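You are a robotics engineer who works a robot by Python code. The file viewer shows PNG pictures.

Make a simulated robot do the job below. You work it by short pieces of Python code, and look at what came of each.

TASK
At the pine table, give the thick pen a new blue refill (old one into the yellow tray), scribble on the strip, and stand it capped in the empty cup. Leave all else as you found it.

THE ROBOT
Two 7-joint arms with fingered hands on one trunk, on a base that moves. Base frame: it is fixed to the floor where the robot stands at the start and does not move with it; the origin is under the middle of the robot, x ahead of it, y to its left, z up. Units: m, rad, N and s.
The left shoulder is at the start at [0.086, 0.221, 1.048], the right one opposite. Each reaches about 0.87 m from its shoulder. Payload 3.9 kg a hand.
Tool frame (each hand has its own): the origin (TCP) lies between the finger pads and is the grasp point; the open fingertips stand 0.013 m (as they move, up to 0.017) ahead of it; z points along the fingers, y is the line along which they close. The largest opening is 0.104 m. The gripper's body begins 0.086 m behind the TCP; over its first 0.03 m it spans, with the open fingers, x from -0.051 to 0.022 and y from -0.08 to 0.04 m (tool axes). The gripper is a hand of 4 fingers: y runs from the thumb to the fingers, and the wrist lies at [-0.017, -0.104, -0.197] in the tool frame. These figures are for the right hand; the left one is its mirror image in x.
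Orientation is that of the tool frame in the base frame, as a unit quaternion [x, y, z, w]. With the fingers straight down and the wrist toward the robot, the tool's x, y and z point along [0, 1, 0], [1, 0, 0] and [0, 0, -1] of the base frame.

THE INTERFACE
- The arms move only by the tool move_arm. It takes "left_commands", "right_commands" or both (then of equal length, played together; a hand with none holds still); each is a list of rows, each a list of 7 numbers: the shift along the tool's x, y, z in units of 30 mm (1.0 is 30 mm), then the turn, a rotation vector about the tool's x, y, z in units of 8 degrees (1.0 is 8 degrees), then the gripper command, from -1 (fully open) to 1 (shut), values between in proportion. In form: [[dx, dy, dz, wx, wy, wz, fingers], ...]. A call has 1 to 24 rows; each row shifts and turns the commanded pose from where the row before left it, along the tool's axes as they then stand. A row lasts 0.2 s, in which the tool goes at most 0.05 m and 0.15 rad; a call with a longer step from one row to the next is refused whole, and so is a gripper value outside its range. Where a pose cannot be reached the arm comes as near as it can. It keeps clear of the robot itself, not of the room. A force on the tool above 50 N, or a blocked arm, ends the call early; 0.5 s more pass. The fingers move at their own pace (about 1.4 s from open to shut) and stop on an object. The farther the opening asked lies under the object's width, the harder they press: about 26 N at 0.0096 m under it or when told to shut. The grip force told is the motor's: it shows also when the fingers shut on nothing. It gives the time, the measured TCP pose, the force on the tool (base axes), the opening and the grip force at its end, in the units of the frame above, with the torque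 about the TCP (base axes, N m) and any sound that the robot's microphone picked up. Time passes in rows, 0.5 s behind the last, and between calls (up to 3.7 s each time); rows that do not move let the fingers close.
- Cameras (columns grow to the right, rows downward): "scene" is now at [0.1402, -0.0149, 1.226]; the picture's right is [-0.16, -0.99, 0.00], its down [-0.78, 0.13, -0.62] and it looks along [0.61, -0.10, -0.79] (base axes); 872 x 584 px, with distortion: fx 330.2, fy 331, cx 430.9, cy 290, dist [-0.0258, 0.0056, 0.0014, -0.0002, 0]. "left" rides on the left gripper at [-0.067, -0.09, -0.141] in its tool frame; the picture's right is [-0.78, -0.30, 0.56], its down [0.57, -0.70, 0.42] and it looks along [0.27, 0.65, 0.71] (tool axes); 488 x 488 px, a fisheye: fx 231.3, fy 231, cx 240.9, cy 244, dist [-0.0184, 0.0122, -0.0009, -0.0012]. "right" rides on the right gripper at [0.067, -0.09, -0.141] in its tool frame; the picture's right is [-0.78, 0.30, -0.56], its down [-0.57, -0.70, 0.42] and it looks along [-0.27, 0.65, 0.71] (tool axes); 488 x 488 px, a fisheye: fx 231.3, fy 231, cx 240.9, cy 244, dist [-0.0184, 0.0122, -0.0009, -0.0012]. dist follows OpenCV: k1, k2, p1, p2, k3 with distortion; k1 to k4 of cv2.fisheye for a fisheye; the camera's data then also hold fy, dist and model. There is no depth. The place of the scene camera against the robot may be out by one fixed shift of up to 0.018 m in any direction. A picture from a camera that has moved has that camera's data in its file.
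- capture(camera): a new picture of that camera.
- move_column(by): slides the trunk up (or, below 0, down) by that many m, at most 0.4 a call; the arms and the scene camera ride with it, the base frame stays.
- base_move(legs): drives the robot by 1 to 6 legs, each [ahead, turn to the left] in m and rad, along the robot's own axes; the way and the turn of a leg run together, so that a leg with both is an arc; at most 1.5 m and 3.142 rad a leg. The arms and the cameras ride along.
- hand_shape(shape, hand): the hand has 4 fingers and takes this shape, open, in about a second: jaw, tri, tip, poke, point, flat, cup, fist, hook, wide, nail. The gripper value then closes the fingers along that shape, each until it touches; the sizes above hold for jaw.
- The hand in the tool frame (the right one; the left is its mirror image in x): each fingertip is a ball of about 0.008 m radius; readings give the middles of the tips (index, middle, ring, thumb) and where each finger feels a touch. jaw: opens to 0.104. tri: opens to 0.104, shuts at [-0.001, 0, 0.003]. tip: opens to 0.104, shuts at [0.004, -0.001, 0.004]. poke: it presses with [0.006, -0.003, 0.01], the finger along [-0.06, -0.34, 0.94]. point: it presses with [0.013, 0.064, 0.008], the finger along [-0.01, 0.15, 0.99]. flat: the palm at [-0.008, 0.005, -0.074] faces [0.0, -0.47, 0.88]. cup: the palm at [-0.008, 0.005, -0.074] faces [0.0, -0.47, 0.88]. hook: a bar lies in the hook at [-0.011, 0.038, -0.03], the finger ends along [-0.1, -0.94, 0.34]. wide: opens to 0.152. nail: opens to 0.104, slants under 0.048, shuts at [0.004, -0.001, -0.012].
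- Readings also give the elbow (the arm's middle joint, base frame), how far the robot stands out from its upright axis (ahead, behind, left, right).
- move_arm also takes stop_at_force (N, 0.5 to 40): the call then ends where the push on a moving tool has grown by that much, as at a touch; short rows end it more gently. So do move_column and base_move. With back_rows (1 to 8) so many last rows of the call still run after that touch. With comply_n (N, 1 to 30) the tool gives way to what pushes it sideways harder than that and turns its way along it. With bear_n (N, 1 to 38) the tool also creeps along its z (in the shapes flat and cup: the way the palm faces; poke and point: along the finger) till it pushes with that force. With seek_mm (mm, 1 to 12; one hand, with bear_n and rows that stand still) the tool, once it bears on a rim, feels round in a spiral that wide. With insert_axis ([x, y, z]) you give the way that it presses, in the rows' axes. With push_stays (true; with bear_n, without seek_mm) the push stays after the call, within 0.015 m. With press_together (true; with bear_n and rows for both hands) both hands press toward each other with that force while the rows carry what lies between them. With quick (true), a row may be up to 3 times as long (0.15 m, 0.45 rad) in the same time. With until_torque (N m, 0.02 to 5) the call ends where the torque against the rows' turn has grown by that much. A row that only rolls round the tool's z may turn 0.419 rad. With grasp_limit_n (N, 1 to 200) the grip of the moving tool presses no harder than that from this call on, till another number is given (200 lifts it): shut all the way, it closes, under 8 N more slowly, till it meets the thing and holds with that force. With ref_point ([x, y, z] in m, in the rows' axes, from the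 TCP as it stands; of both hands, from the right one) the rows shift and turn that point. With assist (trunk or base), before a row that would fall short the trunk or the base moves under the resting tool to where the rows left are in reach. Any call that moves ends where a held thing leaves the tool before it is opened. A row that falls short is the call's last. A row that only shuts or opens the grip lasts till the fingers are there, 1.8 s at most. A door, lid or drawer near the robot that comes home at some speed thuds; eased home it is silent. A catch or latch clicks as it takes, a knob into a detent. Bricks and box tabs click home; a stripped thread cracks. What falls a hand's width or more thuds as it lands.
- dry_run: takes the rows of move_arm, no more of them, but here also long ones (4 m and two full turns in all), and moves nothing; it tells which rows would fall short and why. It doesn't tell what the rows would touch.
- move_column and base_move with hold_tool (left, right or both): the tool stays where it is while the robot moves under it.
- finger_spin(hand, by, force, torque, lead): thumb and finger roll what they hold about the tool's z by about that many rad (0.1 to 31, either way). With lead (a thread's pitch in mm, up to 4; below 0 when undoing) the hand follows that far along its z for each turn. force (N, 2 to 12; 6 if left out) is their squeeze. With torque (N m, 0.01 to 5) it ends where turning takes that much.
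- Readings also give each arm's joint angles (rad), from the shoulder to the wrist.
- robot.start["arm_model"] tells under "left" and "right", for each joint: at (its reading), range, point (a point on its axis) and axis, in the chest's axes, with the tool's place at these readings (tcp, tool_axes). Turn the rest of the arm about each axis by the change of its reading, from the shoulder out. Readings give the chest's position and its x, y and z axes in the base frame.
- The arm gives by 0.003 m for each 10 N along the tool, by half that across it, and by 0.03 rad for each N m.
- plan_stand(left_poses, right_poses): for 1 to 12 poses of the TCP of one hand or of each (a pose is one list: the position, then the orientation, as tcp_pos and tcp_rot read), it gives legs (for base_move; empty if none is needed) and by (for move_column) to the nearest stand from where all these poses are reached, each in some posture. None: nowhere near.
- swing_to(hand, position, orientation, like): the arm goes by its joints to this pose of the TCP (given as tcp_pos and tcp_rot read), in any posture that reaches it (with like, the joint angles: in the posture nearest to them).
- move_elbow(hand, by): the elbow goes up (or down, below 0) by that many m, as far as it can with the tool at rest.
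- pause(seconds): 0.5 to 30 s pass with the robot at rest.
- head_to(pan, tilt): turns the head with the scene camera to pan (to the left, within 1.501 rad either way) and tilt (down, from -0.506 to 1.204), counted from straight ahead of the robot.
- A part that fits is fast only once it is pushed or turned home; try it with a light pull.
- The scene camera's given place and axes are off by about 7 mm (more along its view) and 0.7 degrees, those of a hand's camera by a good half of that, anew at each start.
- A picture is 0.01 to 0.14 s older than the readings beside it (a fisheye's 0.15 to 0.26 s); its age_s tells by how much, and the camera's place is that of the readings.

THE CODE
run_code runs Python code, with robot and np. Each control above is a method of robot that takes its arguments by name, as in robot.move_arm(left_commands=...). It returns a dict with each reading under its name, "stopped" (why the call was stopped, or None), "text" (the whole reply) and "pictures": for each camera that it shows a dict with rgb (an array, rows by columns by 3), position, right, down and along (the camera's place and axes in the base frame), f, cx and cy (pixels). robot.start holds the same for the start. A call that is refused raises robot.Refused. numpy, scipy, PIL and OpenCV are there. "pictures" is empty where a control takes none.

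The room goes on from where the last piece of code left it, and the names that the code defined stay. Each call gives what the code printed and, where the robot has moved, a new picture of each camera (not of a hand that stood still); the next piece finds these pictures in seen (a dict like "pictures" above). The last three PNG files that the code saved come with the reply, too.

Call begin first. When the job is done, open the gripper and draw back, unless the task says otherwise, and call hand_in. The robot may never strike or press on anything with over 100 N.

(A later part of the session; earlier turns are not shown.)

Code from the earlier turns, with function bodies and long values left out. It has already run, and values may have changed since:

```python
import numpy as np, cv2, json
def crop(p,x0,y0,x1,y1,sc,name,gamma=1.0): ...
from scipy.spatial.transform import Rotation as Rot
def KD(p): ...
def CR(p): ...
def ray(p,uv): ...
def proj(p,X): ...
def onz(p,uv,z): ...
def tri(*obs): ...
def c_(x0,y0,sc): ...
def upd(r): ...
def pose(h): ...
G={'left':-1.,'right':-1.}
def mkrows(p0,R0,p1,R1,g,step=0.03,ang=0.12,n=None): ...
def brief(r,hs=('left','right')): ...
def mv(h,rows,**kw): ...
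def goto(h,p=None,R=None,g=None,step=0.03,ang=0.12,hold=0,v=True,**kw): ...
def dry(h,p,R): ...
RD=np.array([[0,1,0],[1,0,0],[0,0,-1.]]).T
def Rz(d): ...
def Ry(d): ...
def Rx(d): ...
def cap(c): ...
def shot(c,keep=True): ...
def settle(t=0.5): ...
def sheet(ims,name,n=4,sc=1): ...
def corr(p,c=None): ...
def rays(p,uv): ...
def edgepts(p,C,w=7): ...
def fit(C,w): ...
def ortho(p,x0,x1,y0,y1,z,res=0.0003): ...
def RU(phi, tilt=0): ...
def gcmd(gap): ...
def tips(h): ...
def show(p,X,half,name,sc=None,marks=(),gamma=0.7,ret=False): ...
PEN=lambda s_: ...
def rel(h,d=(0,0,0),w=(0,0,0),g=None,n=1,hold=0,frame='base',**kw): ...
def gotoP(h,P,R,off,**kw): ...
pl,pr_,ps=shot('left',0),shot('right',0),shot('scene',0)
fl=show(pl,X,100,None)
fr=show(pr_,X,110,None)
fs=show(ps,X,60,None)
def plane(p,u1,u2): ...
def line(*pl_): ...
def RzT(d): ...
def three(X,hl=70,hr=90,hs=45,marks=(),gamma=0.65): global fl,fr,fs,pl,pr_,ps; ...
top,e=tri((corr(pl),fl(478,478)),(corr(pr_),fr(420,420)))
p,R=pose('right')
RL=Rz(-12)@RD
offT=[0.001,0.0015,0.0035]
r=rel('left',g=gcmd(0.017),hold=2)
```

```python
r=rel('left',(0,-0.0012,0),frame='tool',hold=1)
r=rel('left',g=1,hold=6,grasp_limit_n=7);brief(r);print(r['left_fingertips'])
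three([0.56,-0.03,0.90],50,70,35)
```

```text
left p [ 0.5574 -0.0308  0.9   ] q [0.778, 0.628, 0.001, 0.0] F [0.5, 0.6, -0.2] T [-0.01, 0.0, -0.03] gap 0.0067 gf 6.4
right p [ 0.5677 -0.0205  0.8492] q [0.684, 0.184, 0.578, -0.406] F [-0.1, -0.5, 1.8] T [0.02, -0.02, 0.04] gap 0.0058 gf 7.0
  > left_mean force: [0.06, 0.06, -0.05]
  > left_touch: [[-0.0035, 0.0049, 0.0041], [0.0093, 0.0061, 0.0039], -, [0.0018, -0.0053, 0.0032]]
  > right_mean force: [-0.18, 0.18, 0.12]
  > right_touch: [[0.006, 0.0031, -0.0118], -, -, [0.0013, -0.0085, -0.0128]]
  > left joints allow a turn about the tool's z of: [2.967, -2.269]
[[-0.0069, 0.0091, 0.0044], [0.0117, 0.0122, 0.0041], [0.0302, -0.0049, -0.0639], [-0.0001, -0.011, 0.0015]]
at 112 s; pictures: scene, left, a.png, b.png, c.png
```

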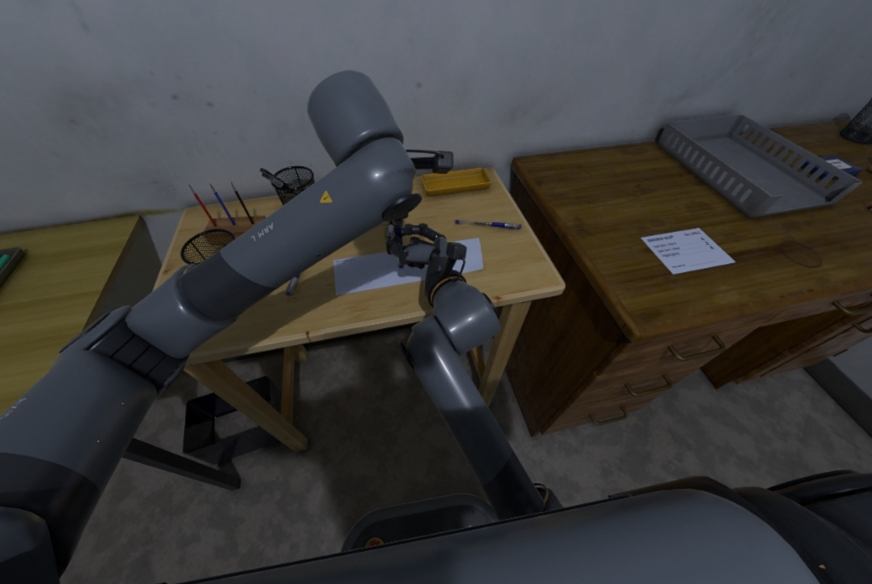

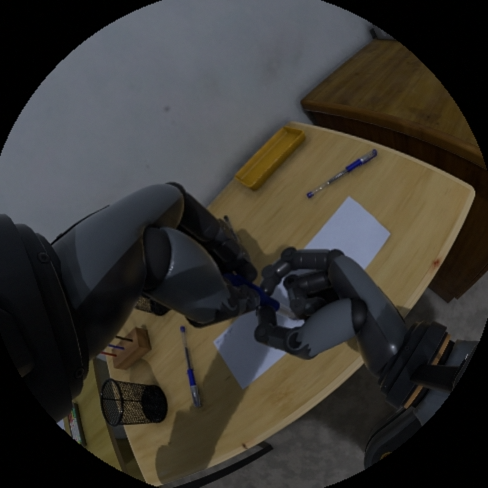

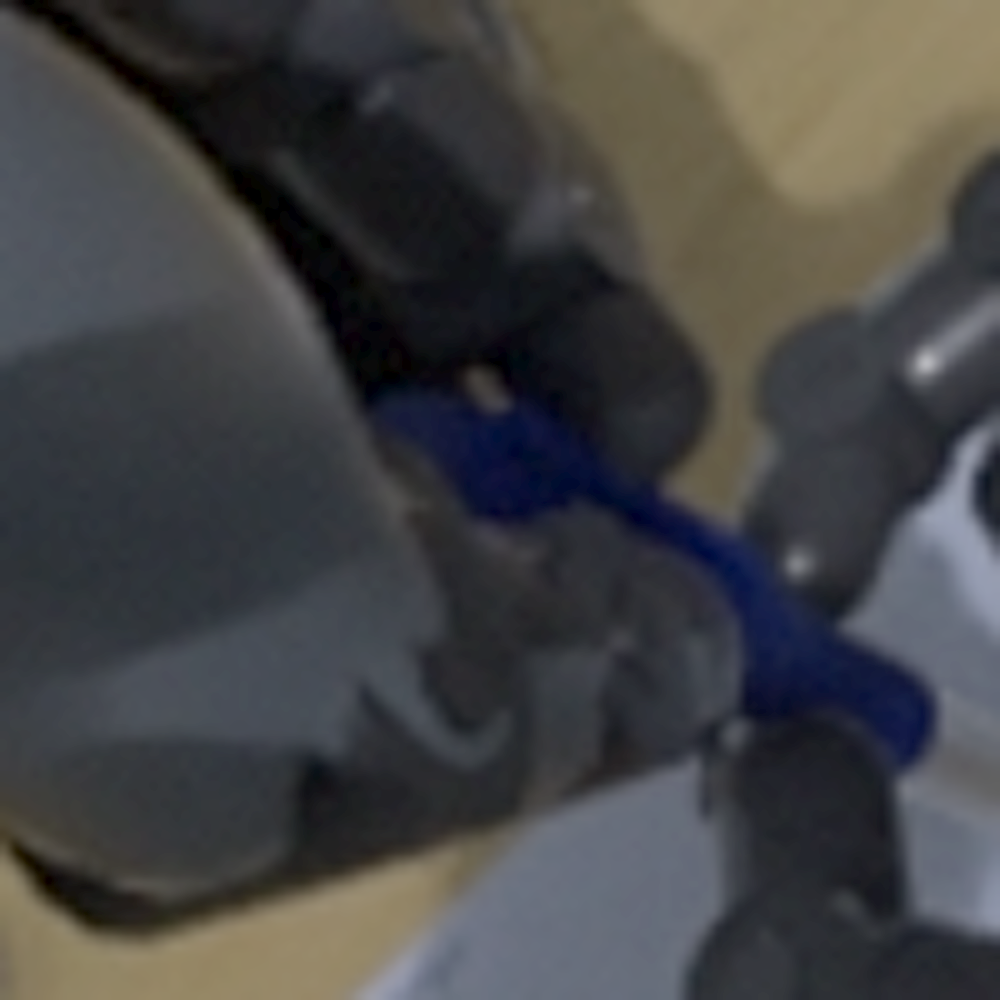

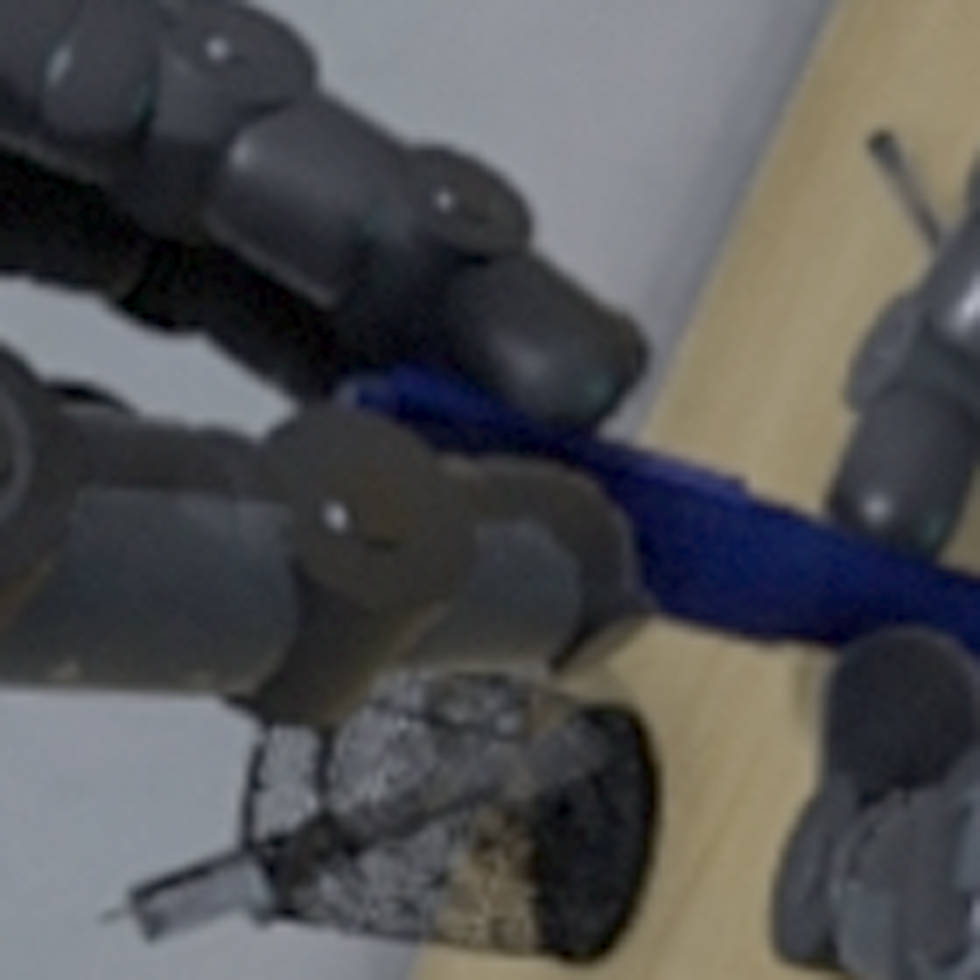

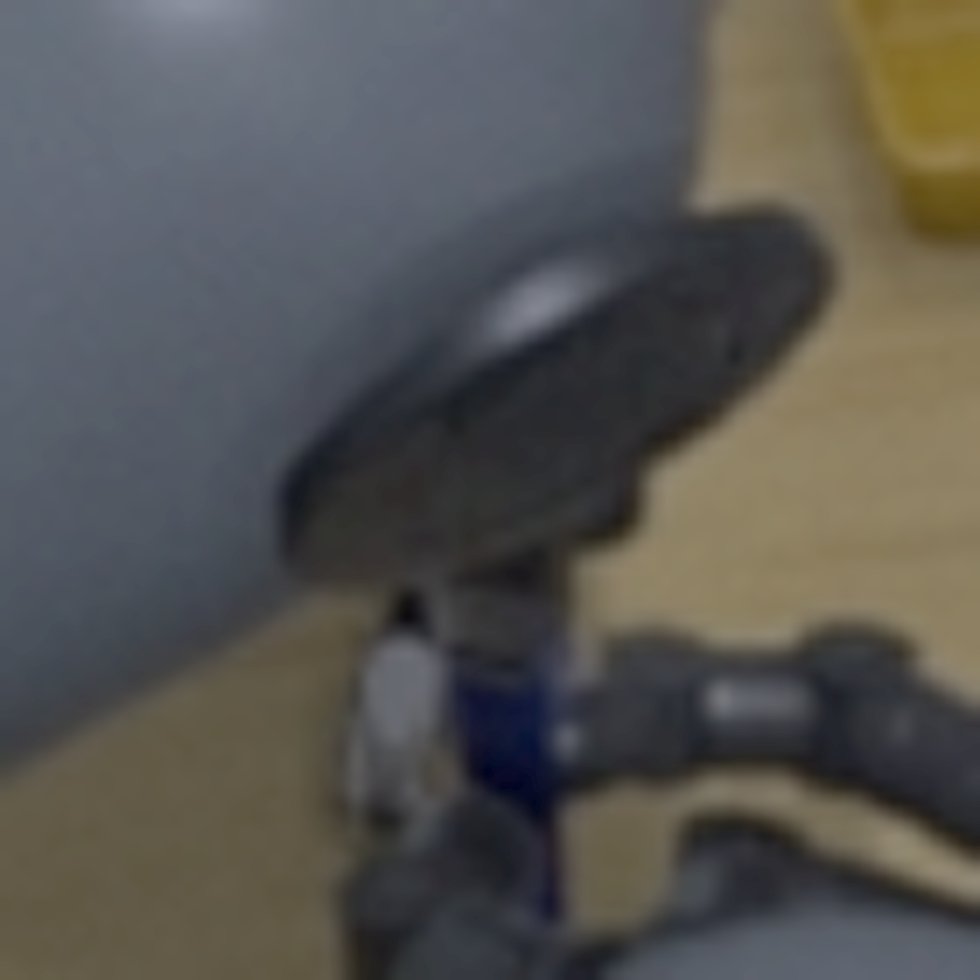

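```python
r=rel('left',hold=2,grasp_limit_n=10)
r=rel('right',g=gcmd(0.036),hold=3,grasp_limit_n=200);brief(r)
r=rel('right',(0,0,-0.055),frame='tool',n=6,hold=1);brief(r);print(r['left_fingertips'])
r=upd(robot.hand_shape(shape='jaw',hand='right'));G['right']=-1
r=rel('right',g=gcmd(0.034),hold=3);r=settle();brief(r)
three([0.56,-0.03,0.845],70,110,45)
```

```text
left p [ 0.5574 -0.0309  0.9003] q [0.778, 0.628, 0.001, 0.0] F [-0.1, 0.2, -0.1] T [-0.02, 0.03, 0.0] gap 0.0057 gf 9.7
right p [ 0.5677 -0.0205  0.849 ] q [0.684, 0.184, 0.578, -0.406] F [-0.3, -0.7, -0.3] T [0.03, 0.02, -0.03] gap 0.0362 gf 0.0
  > left_mean force: [-0.05, 0.06, 0.02]
  > left_touch: [[-0.0054, 0.0054, 0.0031], [0.0087, 0.0083, 0.003], -, [0.0026, -0.0038, 0.0027]]
  > right_mean force: [-0.11, -0.04, 0.42]
  > right joints allow a turn about the tool's z of: [0.349, -0.349]
left p [ 0.5574 -0.0311  0.9003] q [0.778, 0.628, 0.001, 0.0] F [0.6, -0.1, 0.4] T [-0.01, 0.02, -0.04] gap 0.0046 gf 7.5
right p [ 0.532  -0.0635  0.8502] q [0.684, 0.186, 0.577, -0.406] F [0.0, 0.5, 0.5] T [0.0, -0.02, 0.0] gap 0.0362 gf 0.1
  > left_touch: [[-0.0051, 0.0038, 0.0038], [0.0085, 0.0083, 0.004], -, [0.0015, -0.0051, 0.0028]]
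  > right joints allow a turn about the tool's z of: [1.745, -0.524]
[[-0.0074, 0.0062, 0.0043], [0.0105, 0.0131, 0.0049], [0.0295, -0.0045, -0.0637], [-0.0001, -0.0113, 0.0031]]
left p [ 0.5574 -0.0309  0.9003] q [0.778, 0.628, 0.001, 0.0] F [0.1, 0.8, 0.6] T [0.05, 0.01, -0.02] gap 0.0055 gf 7.1
right p [ 0.5323 -0.0631  0.8498] q [0.684, 0.185, 0.578, -0.406] F [0.4, -0.3, 0.8] T [-0.01, -0.01, -0.02] gap 0.034 gf 0.0
  > left_mean force: [0.3, 0.2, 0.07]
  > left_touch: [[-0.0048, 0.0043, 0.0031], [0.0089, 0.0069, 0.0042], -, [0.0023, -0.0059, 0.0026]]
  > right_mean force: [-0.2, -0.13, 0.23]
at 120 s; pictures: scene, right, a.png, b.png, c.png
```

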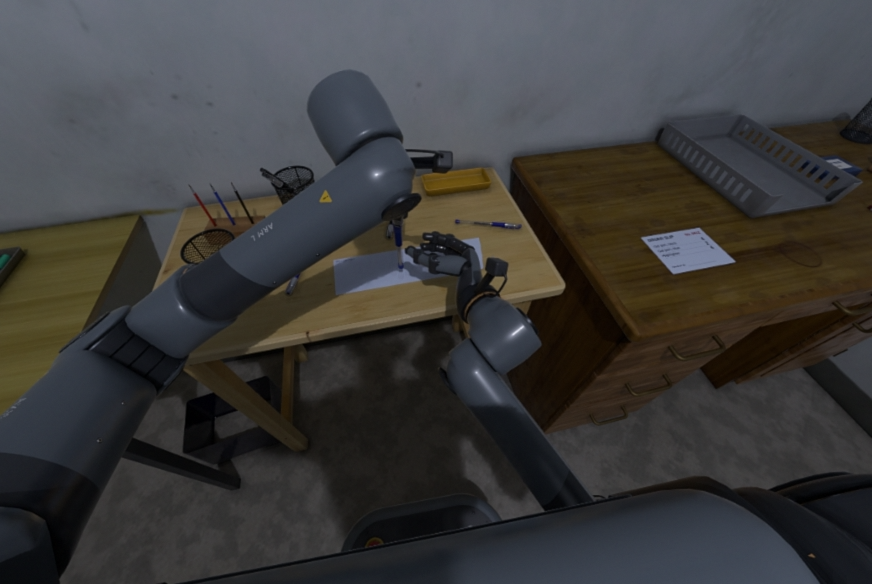

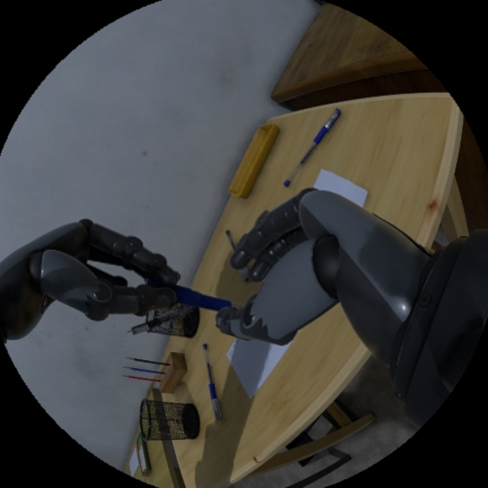

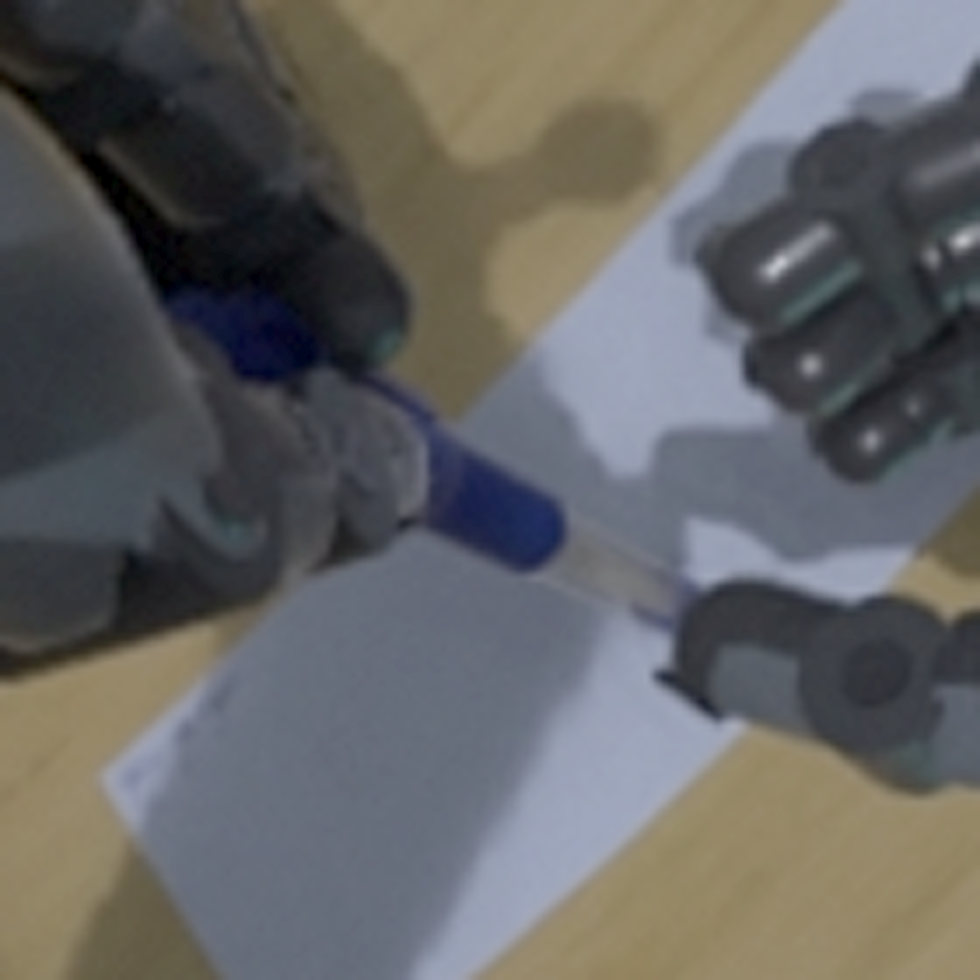

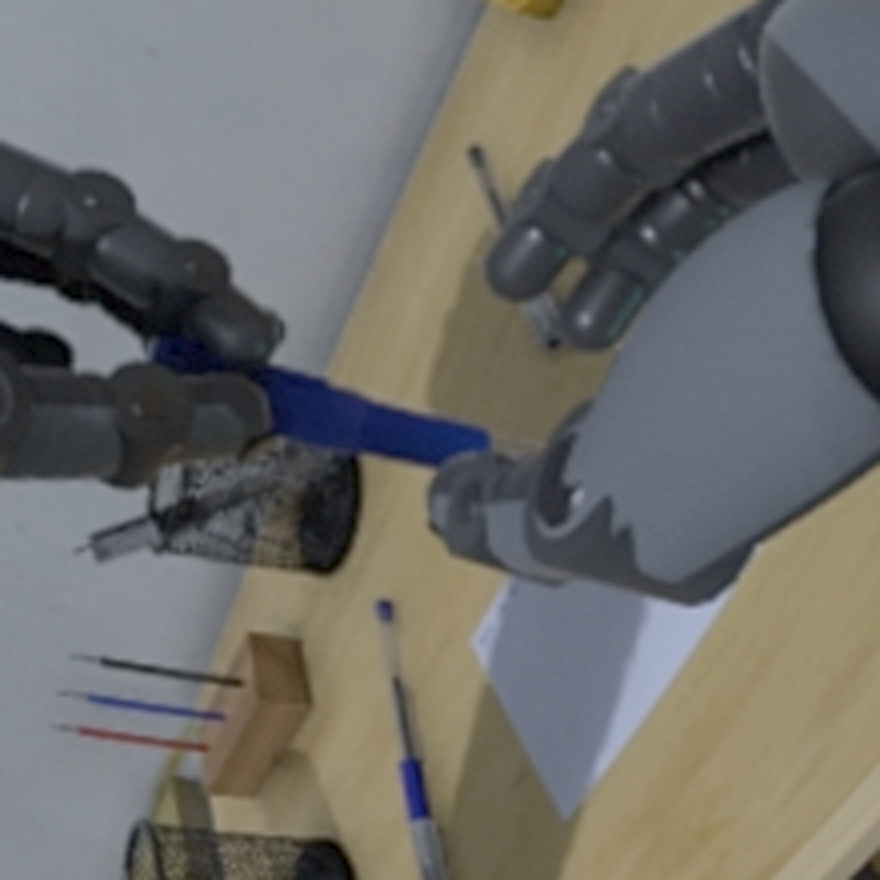

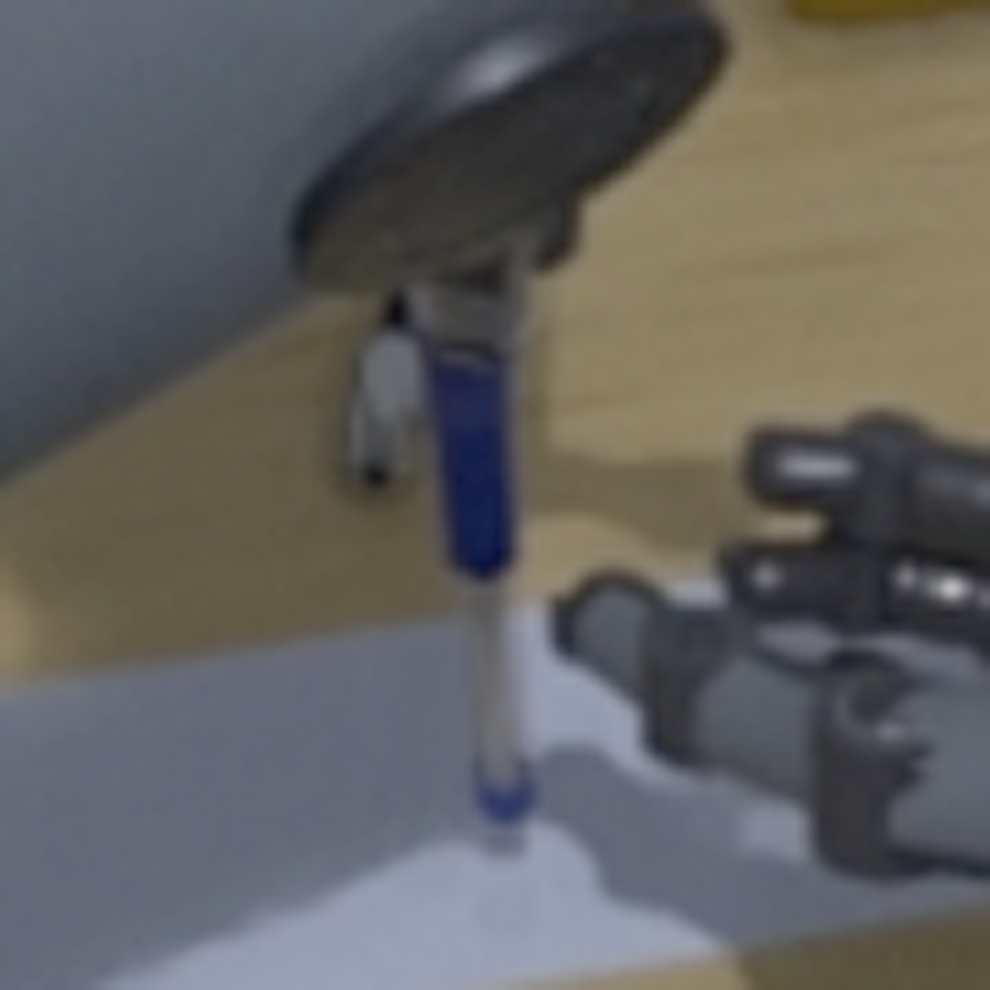

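```python
X=np.array([0.56,-0.03,0.82])
A=plane(pl,fl(455,488),fl(675,607));B=plane(pr_,fr(300,412),fr(440,443));Cc=plane(ps,fs(468,380),fs(505,800))
print(line(A,B),line(A,Cc),line(A,B,Cc))
print(tri((corr(pl),fl(530,535)),(corr(ps),fs(484,552)),(corr(pr_),fr(480,452))))
print(dry('right',[0.52,-0.07,0.82],RU(50)))
```

```text
(array([ 0.5678, -0.0245,  0.8213]), array([-0.1119, -0.069 ,  0.9913])) (array([ 0.5608, -0.0272,  0.82  ]), array([ 0.0361, -0.0111,  0.9993])) (array([ 0.5628, -0.0271,  0.8201]), array([-0.0069, -0.0137,  0.9999]))
(array([ 0.5584, -0.0283,  0.8344]), array([0.0013, 0.001 , 0.0016]))
every row is in reach
right fingertips at the last pose, as now bent (base frame): [[0.541, -0.081, 0.829], [0.541, -0.081, 0.809], [0.54, -0.085, 0.788], [0.503, -0.05, 0.82]]
at 120 s; pictures: scene
```

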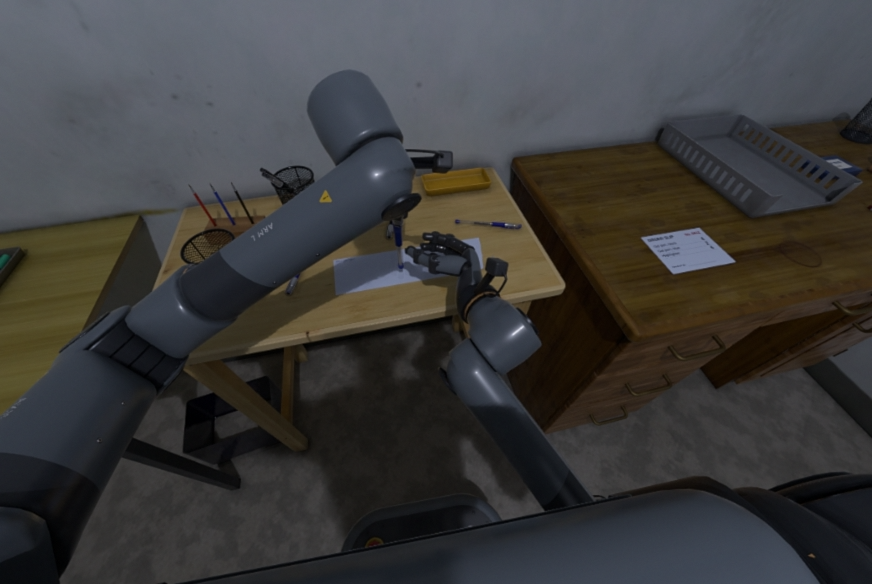

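```python
def servo(h,p,R,tol=0.0005,n=5,**kw):
    for i in range(n):
        p0,R0=pose(h);e=np.array(p)-p0;ea=np.linalg.norm(Rot.from_matrix(R0.T@R).as_rotvec())
        if np.linalg.norm(e)<tol and ea<0.01: break
        k=0.6 if np.linalg.norm(e)<0.004 else 1
        r=goto(h,p0+e*k,R if ea>0.007 else R0,step=0.01,hold=2,v=False,**kw)
        if r['stopped']: print(r['stopped']);break
    print('servo',h,i,(pose(h)[0]-p)*1000)
r=rel('left',(0,0,0.03),n=5,hold=2);brief(r,('left',));print(r['left_fingertips'])
pL,RL_=pose('left');ctr=pL+RL_@np.array([0.0028,0.0015,0.0035]);print(ctr)
gp=np.array([ctr[0],ctr[1],ctr[2]+0.017-0.094])
RR=RU(55);offJ=np.array([0,-0.001,0.0025])
r=gotoP('right',gp-RR[:,2]*0.045,RR,offJ,step=0.01,ang=0.06,hold=1)
r=gotoP('right',gp,RR,offJ,step=0.008,g=gcmd(0.028),hold=2,stop_at_force=3)
servo('right',gp-RR@offJ,RR)
three(gp,60,90,40,marks=[gp])
```

```text
left p [ 0.5579 -0.0314  0.9296] q [0.778, 0.628, 0.001, 0.0] F [0.0, 0.3, -0.2] T [0.02, 0.0, -0.01] gap 0.0059 gf 6.9
  > left_mean force: [-0.34, 0.47, -0.03]
  > left_touch: [[-0.0045, 0.0045, 0.0028], [0.0092, 0.0089, 0.0038], -, [0.0029, -0.0052, 0.0035]]
  > right_mean force: [-0.28, -0.18, -0.21]
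  > left joints allow a turn about the tool's z of: [2.793, -2.269]
[[-0.0068, 0.007, 0.0032], [0.0108, 0.013, 0.0037], [0.0295, -0.0045, -0.0637], [-0.0001, -0.0111, 0.0018]]
[ 0.56   -0.029   0.9261]
right p [ 0.534  -0.0684  0.8485] q [0.626, 0.326, 0.629, -0.326] F [-0.5, 0.8, 0.5] T [-0.01, 0.02, -0.02] gap 0.034 gf 0.1
  > left_touch: [[-0.004, 0.0047, 0.0034], [0.0088, 0.0083, 0.0043], -, [0.0037, -0.0052, 0.0033]]
  > right joints allow a turn about the tool's z of: [2.094, -6.283]
   err mm [ 0.4633  0.0584 -0.6062] deg 0.26
right p [ 0.5593 -0.0299  0.8494] q [0.626, 0.326, 0.629, -0.326] F [0.2, 0.0, 0.8] T [-0.01, 0.0, -0.04] gap 0.0271 gf 0.0
  > left_mean force: [-0.15, -0.03, 0.02]
  > left_touch: [[-0.0051, 0.004, 0.0035], [0.0086, 0.0081, 0.0033], -, [0.0033, -0.0052, 0.0032]]
  > right_mean force: [0.21, 0.13, -0.13]
  > right joints allow a turn about the tool's z of: [2.094, -0.349]
   err mm [-0.0476  1.6965  0.2938] deg 0.26
servo right 4 [-0.7476 -1.1035 -1.2062]
at 130 s; pictures: scene, right, left, a.png, b.png, c.png
```

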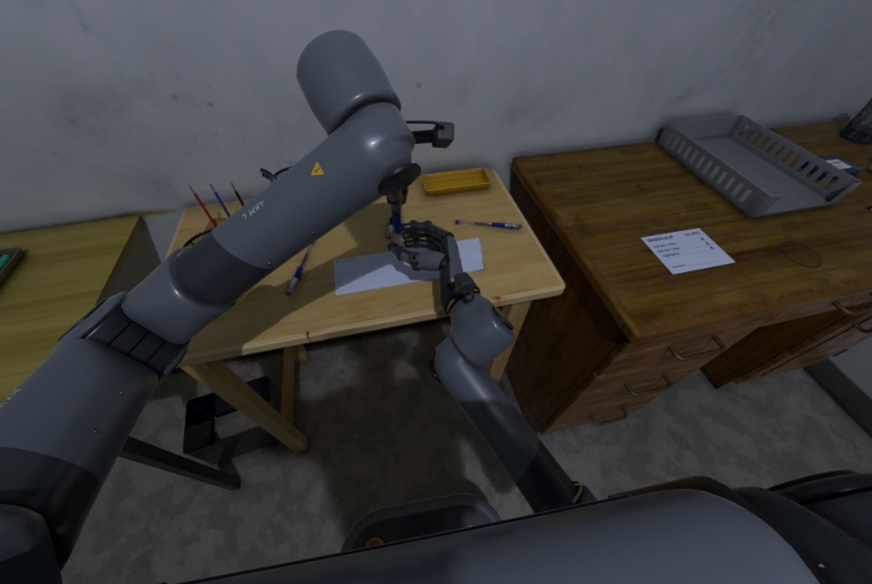

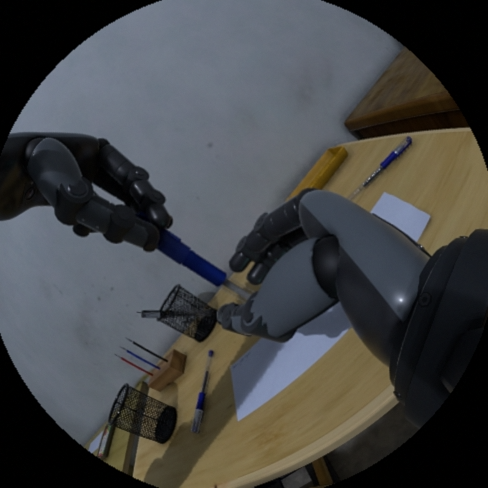

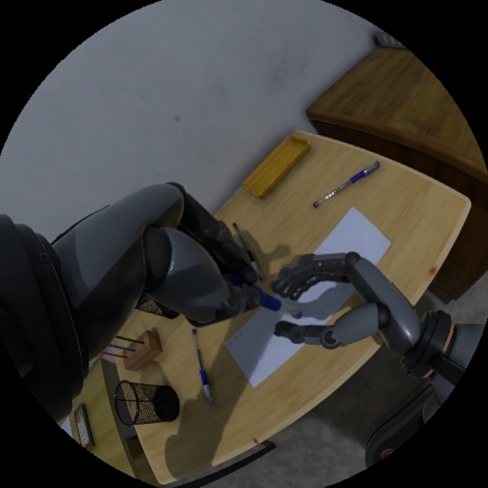

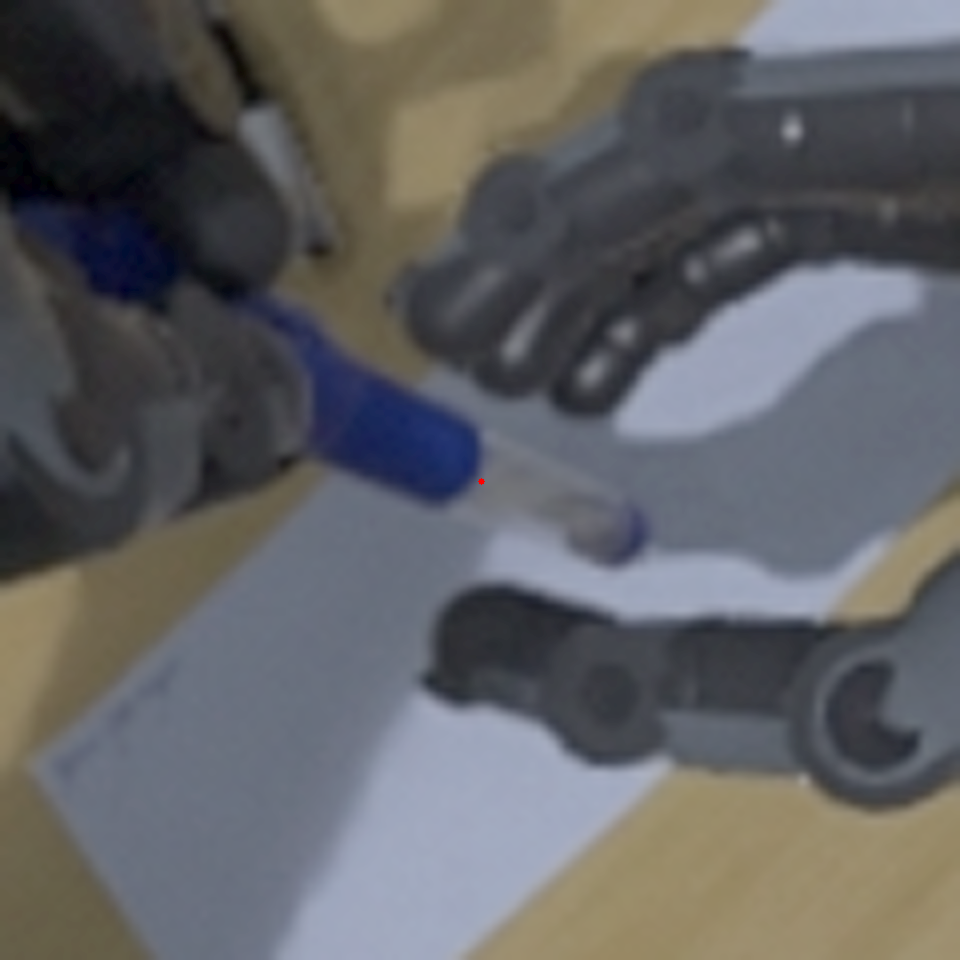

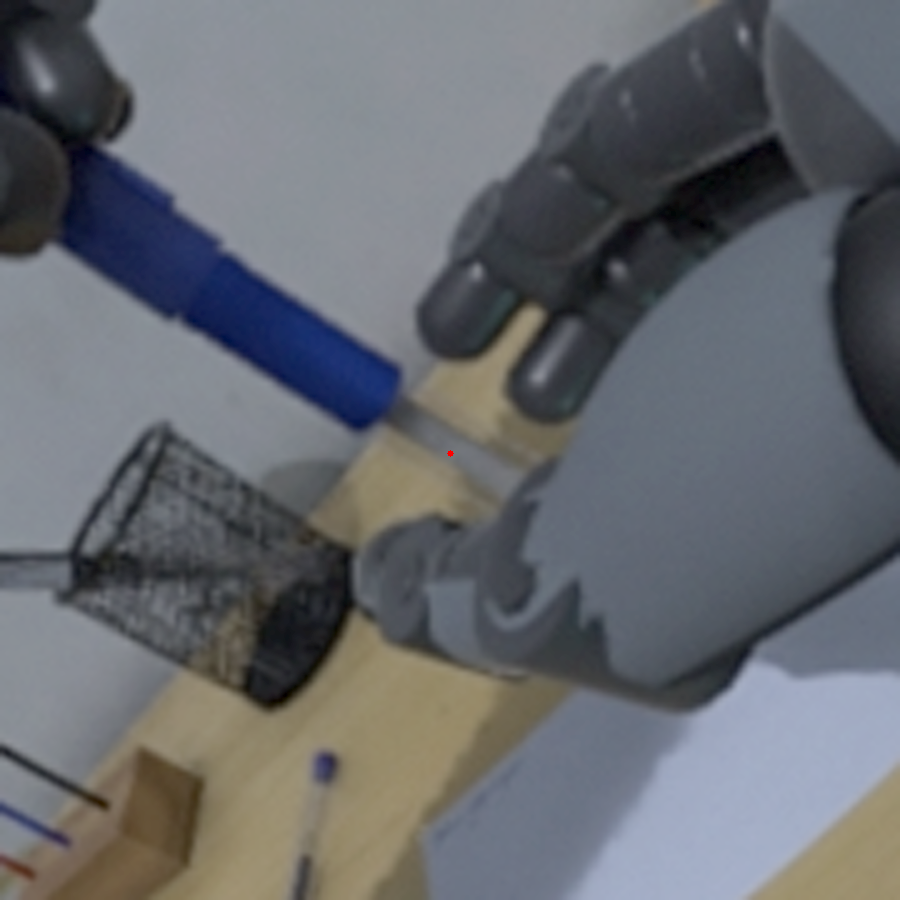

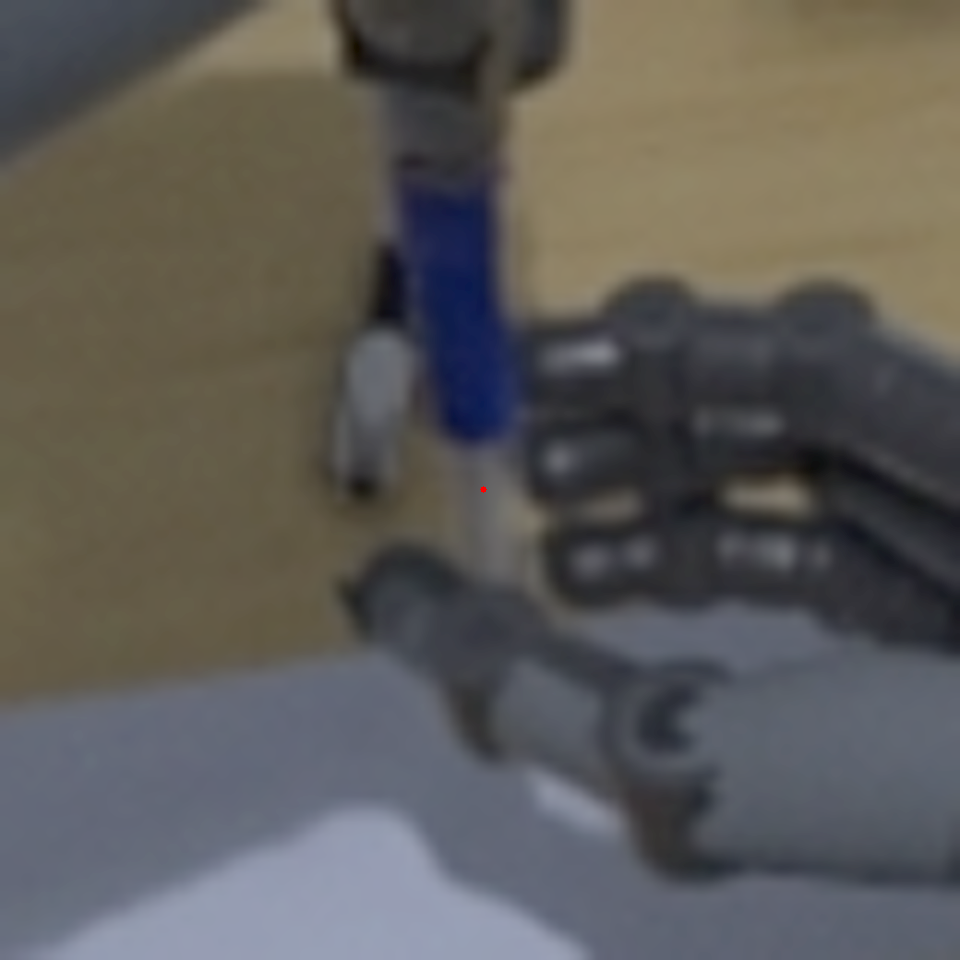

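```python
p,R=pose('right')
T=onz(corr(pl),fl(612,528),ctr[2]-0.117);print(T,R.T@(T-p))
r=rel('right',g=gcmd(0.016),hold=1)
r=rel('right',g=1,hold=8,grasp_limit_n=4);brief(r);print(r['right_fingertips'])
r=settle();brief(r)
three(gp,60,90,40)
```

```text
[ 0.5584 -0.0322  0.8091] [-0.0388 -0.0006  0.0001]
left p [ 0.558  -0.0314  0.9294] q [0.778, 0.628, 0.001, 0.0] F [1.1, 0.2, -0.9] T [0.0, 0.03, -0.01] gap 0.0054 gf 10.4
right p [ 0.5585 -0.0326  0.848 ] q [0.626, 0.326, 0.629, -0.326] F [-0.5, 0.0, 0.1] T [-0.02, -0.05, -0.03] gap 0.004 gf 4.3
  > left_mean force: [0.44, -0.35, -0.22]
  > left_touch: [[-0.0049, 0.0044, 0.0035], [0.009, 0.0089, 0.0025], -, [0.0018, -0.0054, 0.0029]]
  > right_mean force: [-0.33, 0.16, 0.2]
  > right_touch: [[0.0077, 0.0015, 0.0035], [-0.0118, 0.0016, 0.0027], [-0.0298, 0.0015, 0.0017], [0.0004, -0.0083, 0.0037]]
  > right joints allow a turn about the tool's z of: [2.094, -0.349]
[[0.0062, 0.0092, 0.0048], [-0.0111, 0.0096, 0.0043], [-0.0299, 0.0075, 0.0011], [-0.0007, -0.0147, 0.0026]]
left p [ 0.558  -0.0314  0.9294] q [0.778, 0.628, 0.001, 0.0] F [0.3, -0.2, -0.1] T [0.01, -0.03, -0.02] gap 0.0056 gf 9.9
right p [ 0.5585 -0.0326  0.8481] q [0.626, 0.326, 0.629, -0.326] F [0.0, -0.1, 0.0] T [-0.02, -0.07, 0.01] gap 0.004 gf 3.9
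  > left_mean force: [0.3, -0.22, -0.57]
  > left_touch: [[-0.0039, 0.0038, 0.0035], [0.0091, 0.0081, 0.0031], -, [0.002, -0.0039, 0.0026]]
  > right_mean force: [-0.56, 0.41, 0.69]
  > right_touch: [[0.0079, 0.004, 0.0047], [-0.0115, 0.0011, 0.003], [-0.029, 0.0019, 0.0015], [-0.0003, -0.0083, 0.0044]]
at 134 s; pictures: scene, right, a.png, b.png, c.png
```

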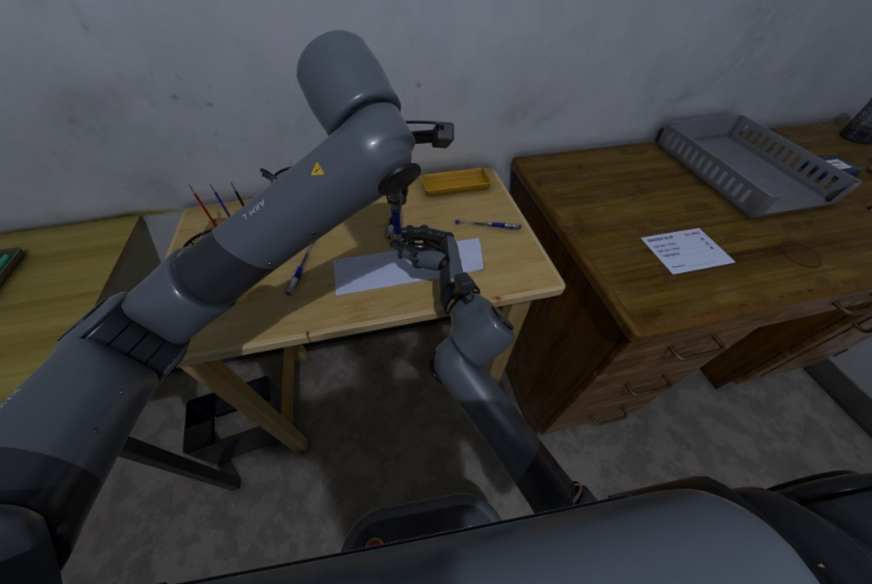

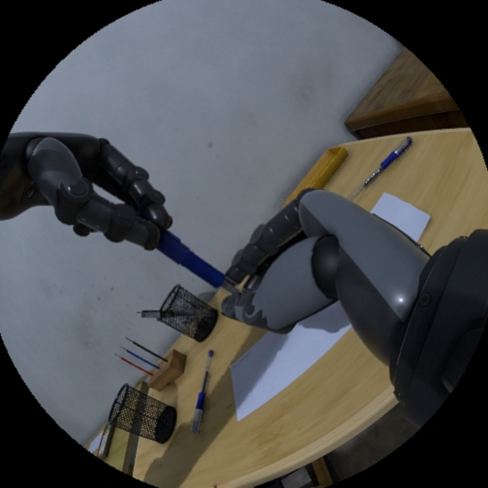

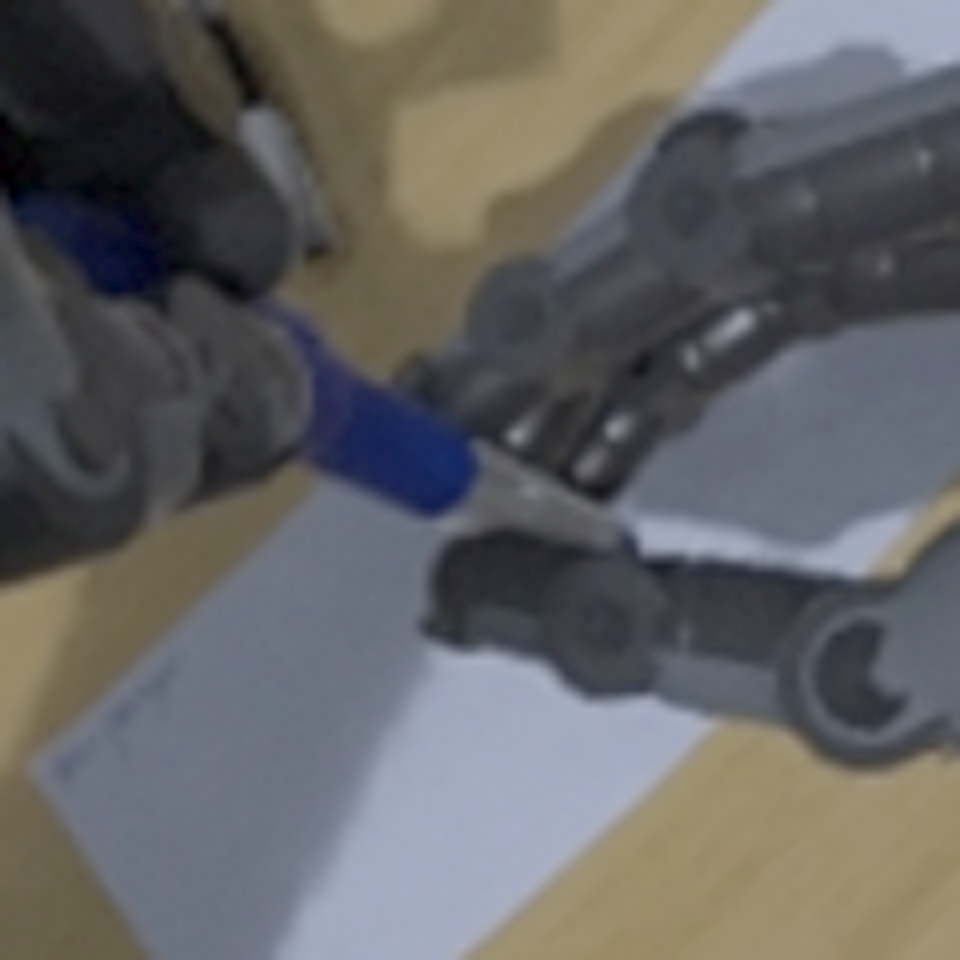

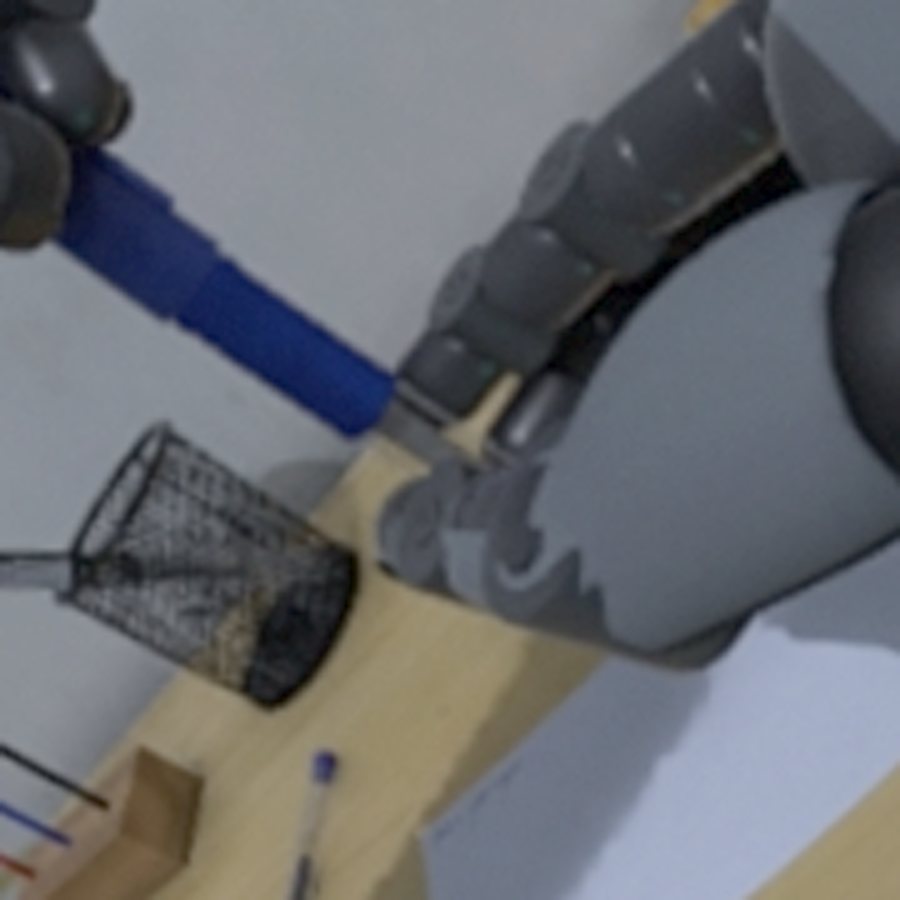

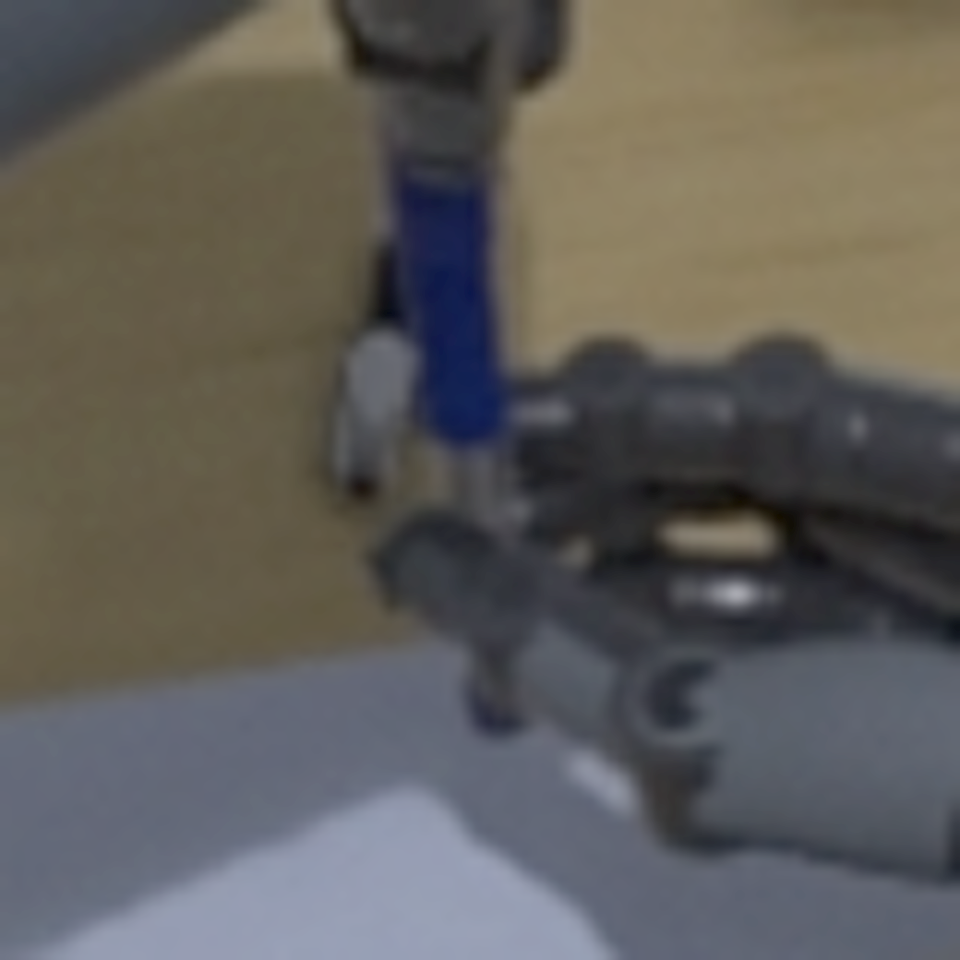

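```python
for f in (9,16):
    r=rel('right',hold=5,grasp_limit_n=f);r=settle();brief(r);print(r['right_fingertips'])
three(gp+[0,0,0.03],60,90,40)
```

```text
left p [ 0.5581 -0.0314  0.9294] q [0.778, 0.628, 0.001, 0.0] F [0.4, 0.1, -1.5] T [-0.02, 0.0, -0.01] gap 0.0055 gf 10.7
right p [ 0.5585 -0.0326  0.8481] q [0.626, 0.326, 0.629, -0.326] F [-1.0, 0.1, 0.9] T [-0.02, -0.08, 0.01] gap 0.003 gf 8.5
  > left_mean force: [0.69, -0.93, -0.36]
  > left_touch: [[-0.0041, 0.0037, 0.0039], [0.0088, 0.0081, 0.0025], -, [0.0014, -0.0041, 0.0034]]
  > right_mean force: [-0.34, 0.57, 0.76]
  > right_touch: [[0.0078, 0.0032, 0.0042], [-0.0105, 0.0014, 0.003], [-0.0294, 0.0018, 0.0009], [-0.001, -0.0086, 0.0036]]
[[0.0062, 0.0092, 0.0048], [-0.011, 0.0084, 0.0031], [-0.0302, 0.0086, 0.0009], [0.0002, -0.0141, 0.0026]]
left p [ 0.5581 -0.0315  0.9294] q [0.778, 0.628, 0.001, 0.0] F [0.9, -0.8, -0.2] T [0.0, 0.01, -0.01] gap 0.0056 gf 9.8
right p [ 0.5584 -0.0326  0.8481] q [0.626, 0.326, 0.629, -0.326] F [-1.6, 0.2, 0.6] T [-0.01, -0.08, 0.01] gap 0.003 gf 15.8
  > left_mean force: [0.95, -0.67, -0.55]
  > left_touch: [[-0.0041, 0.0034, 0.0028], [0.0091, 0.0077, 0.0026], -, [0.0018, -0.0033, 0.0009]]
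  > right_mean force: [-0.97, 0.48, 0.87]
  > right_touch: [[0.008, 0.0034, 0.0037], [-0.0113, 0.0025, 0.0028], [-0.0292, 0.0016, 0.0002], [-0.0001, -0.0066, 0.0033]]
[[0.0073, 0.0082, 0.0042], [-0.011, 0.0084, 0.0031], [-0.0302, 0.0086, 0.0009], [0.0001, -0.0139, 0.0027]]
at 137 s; pictures: scene, a.png, b.png, c.png
```

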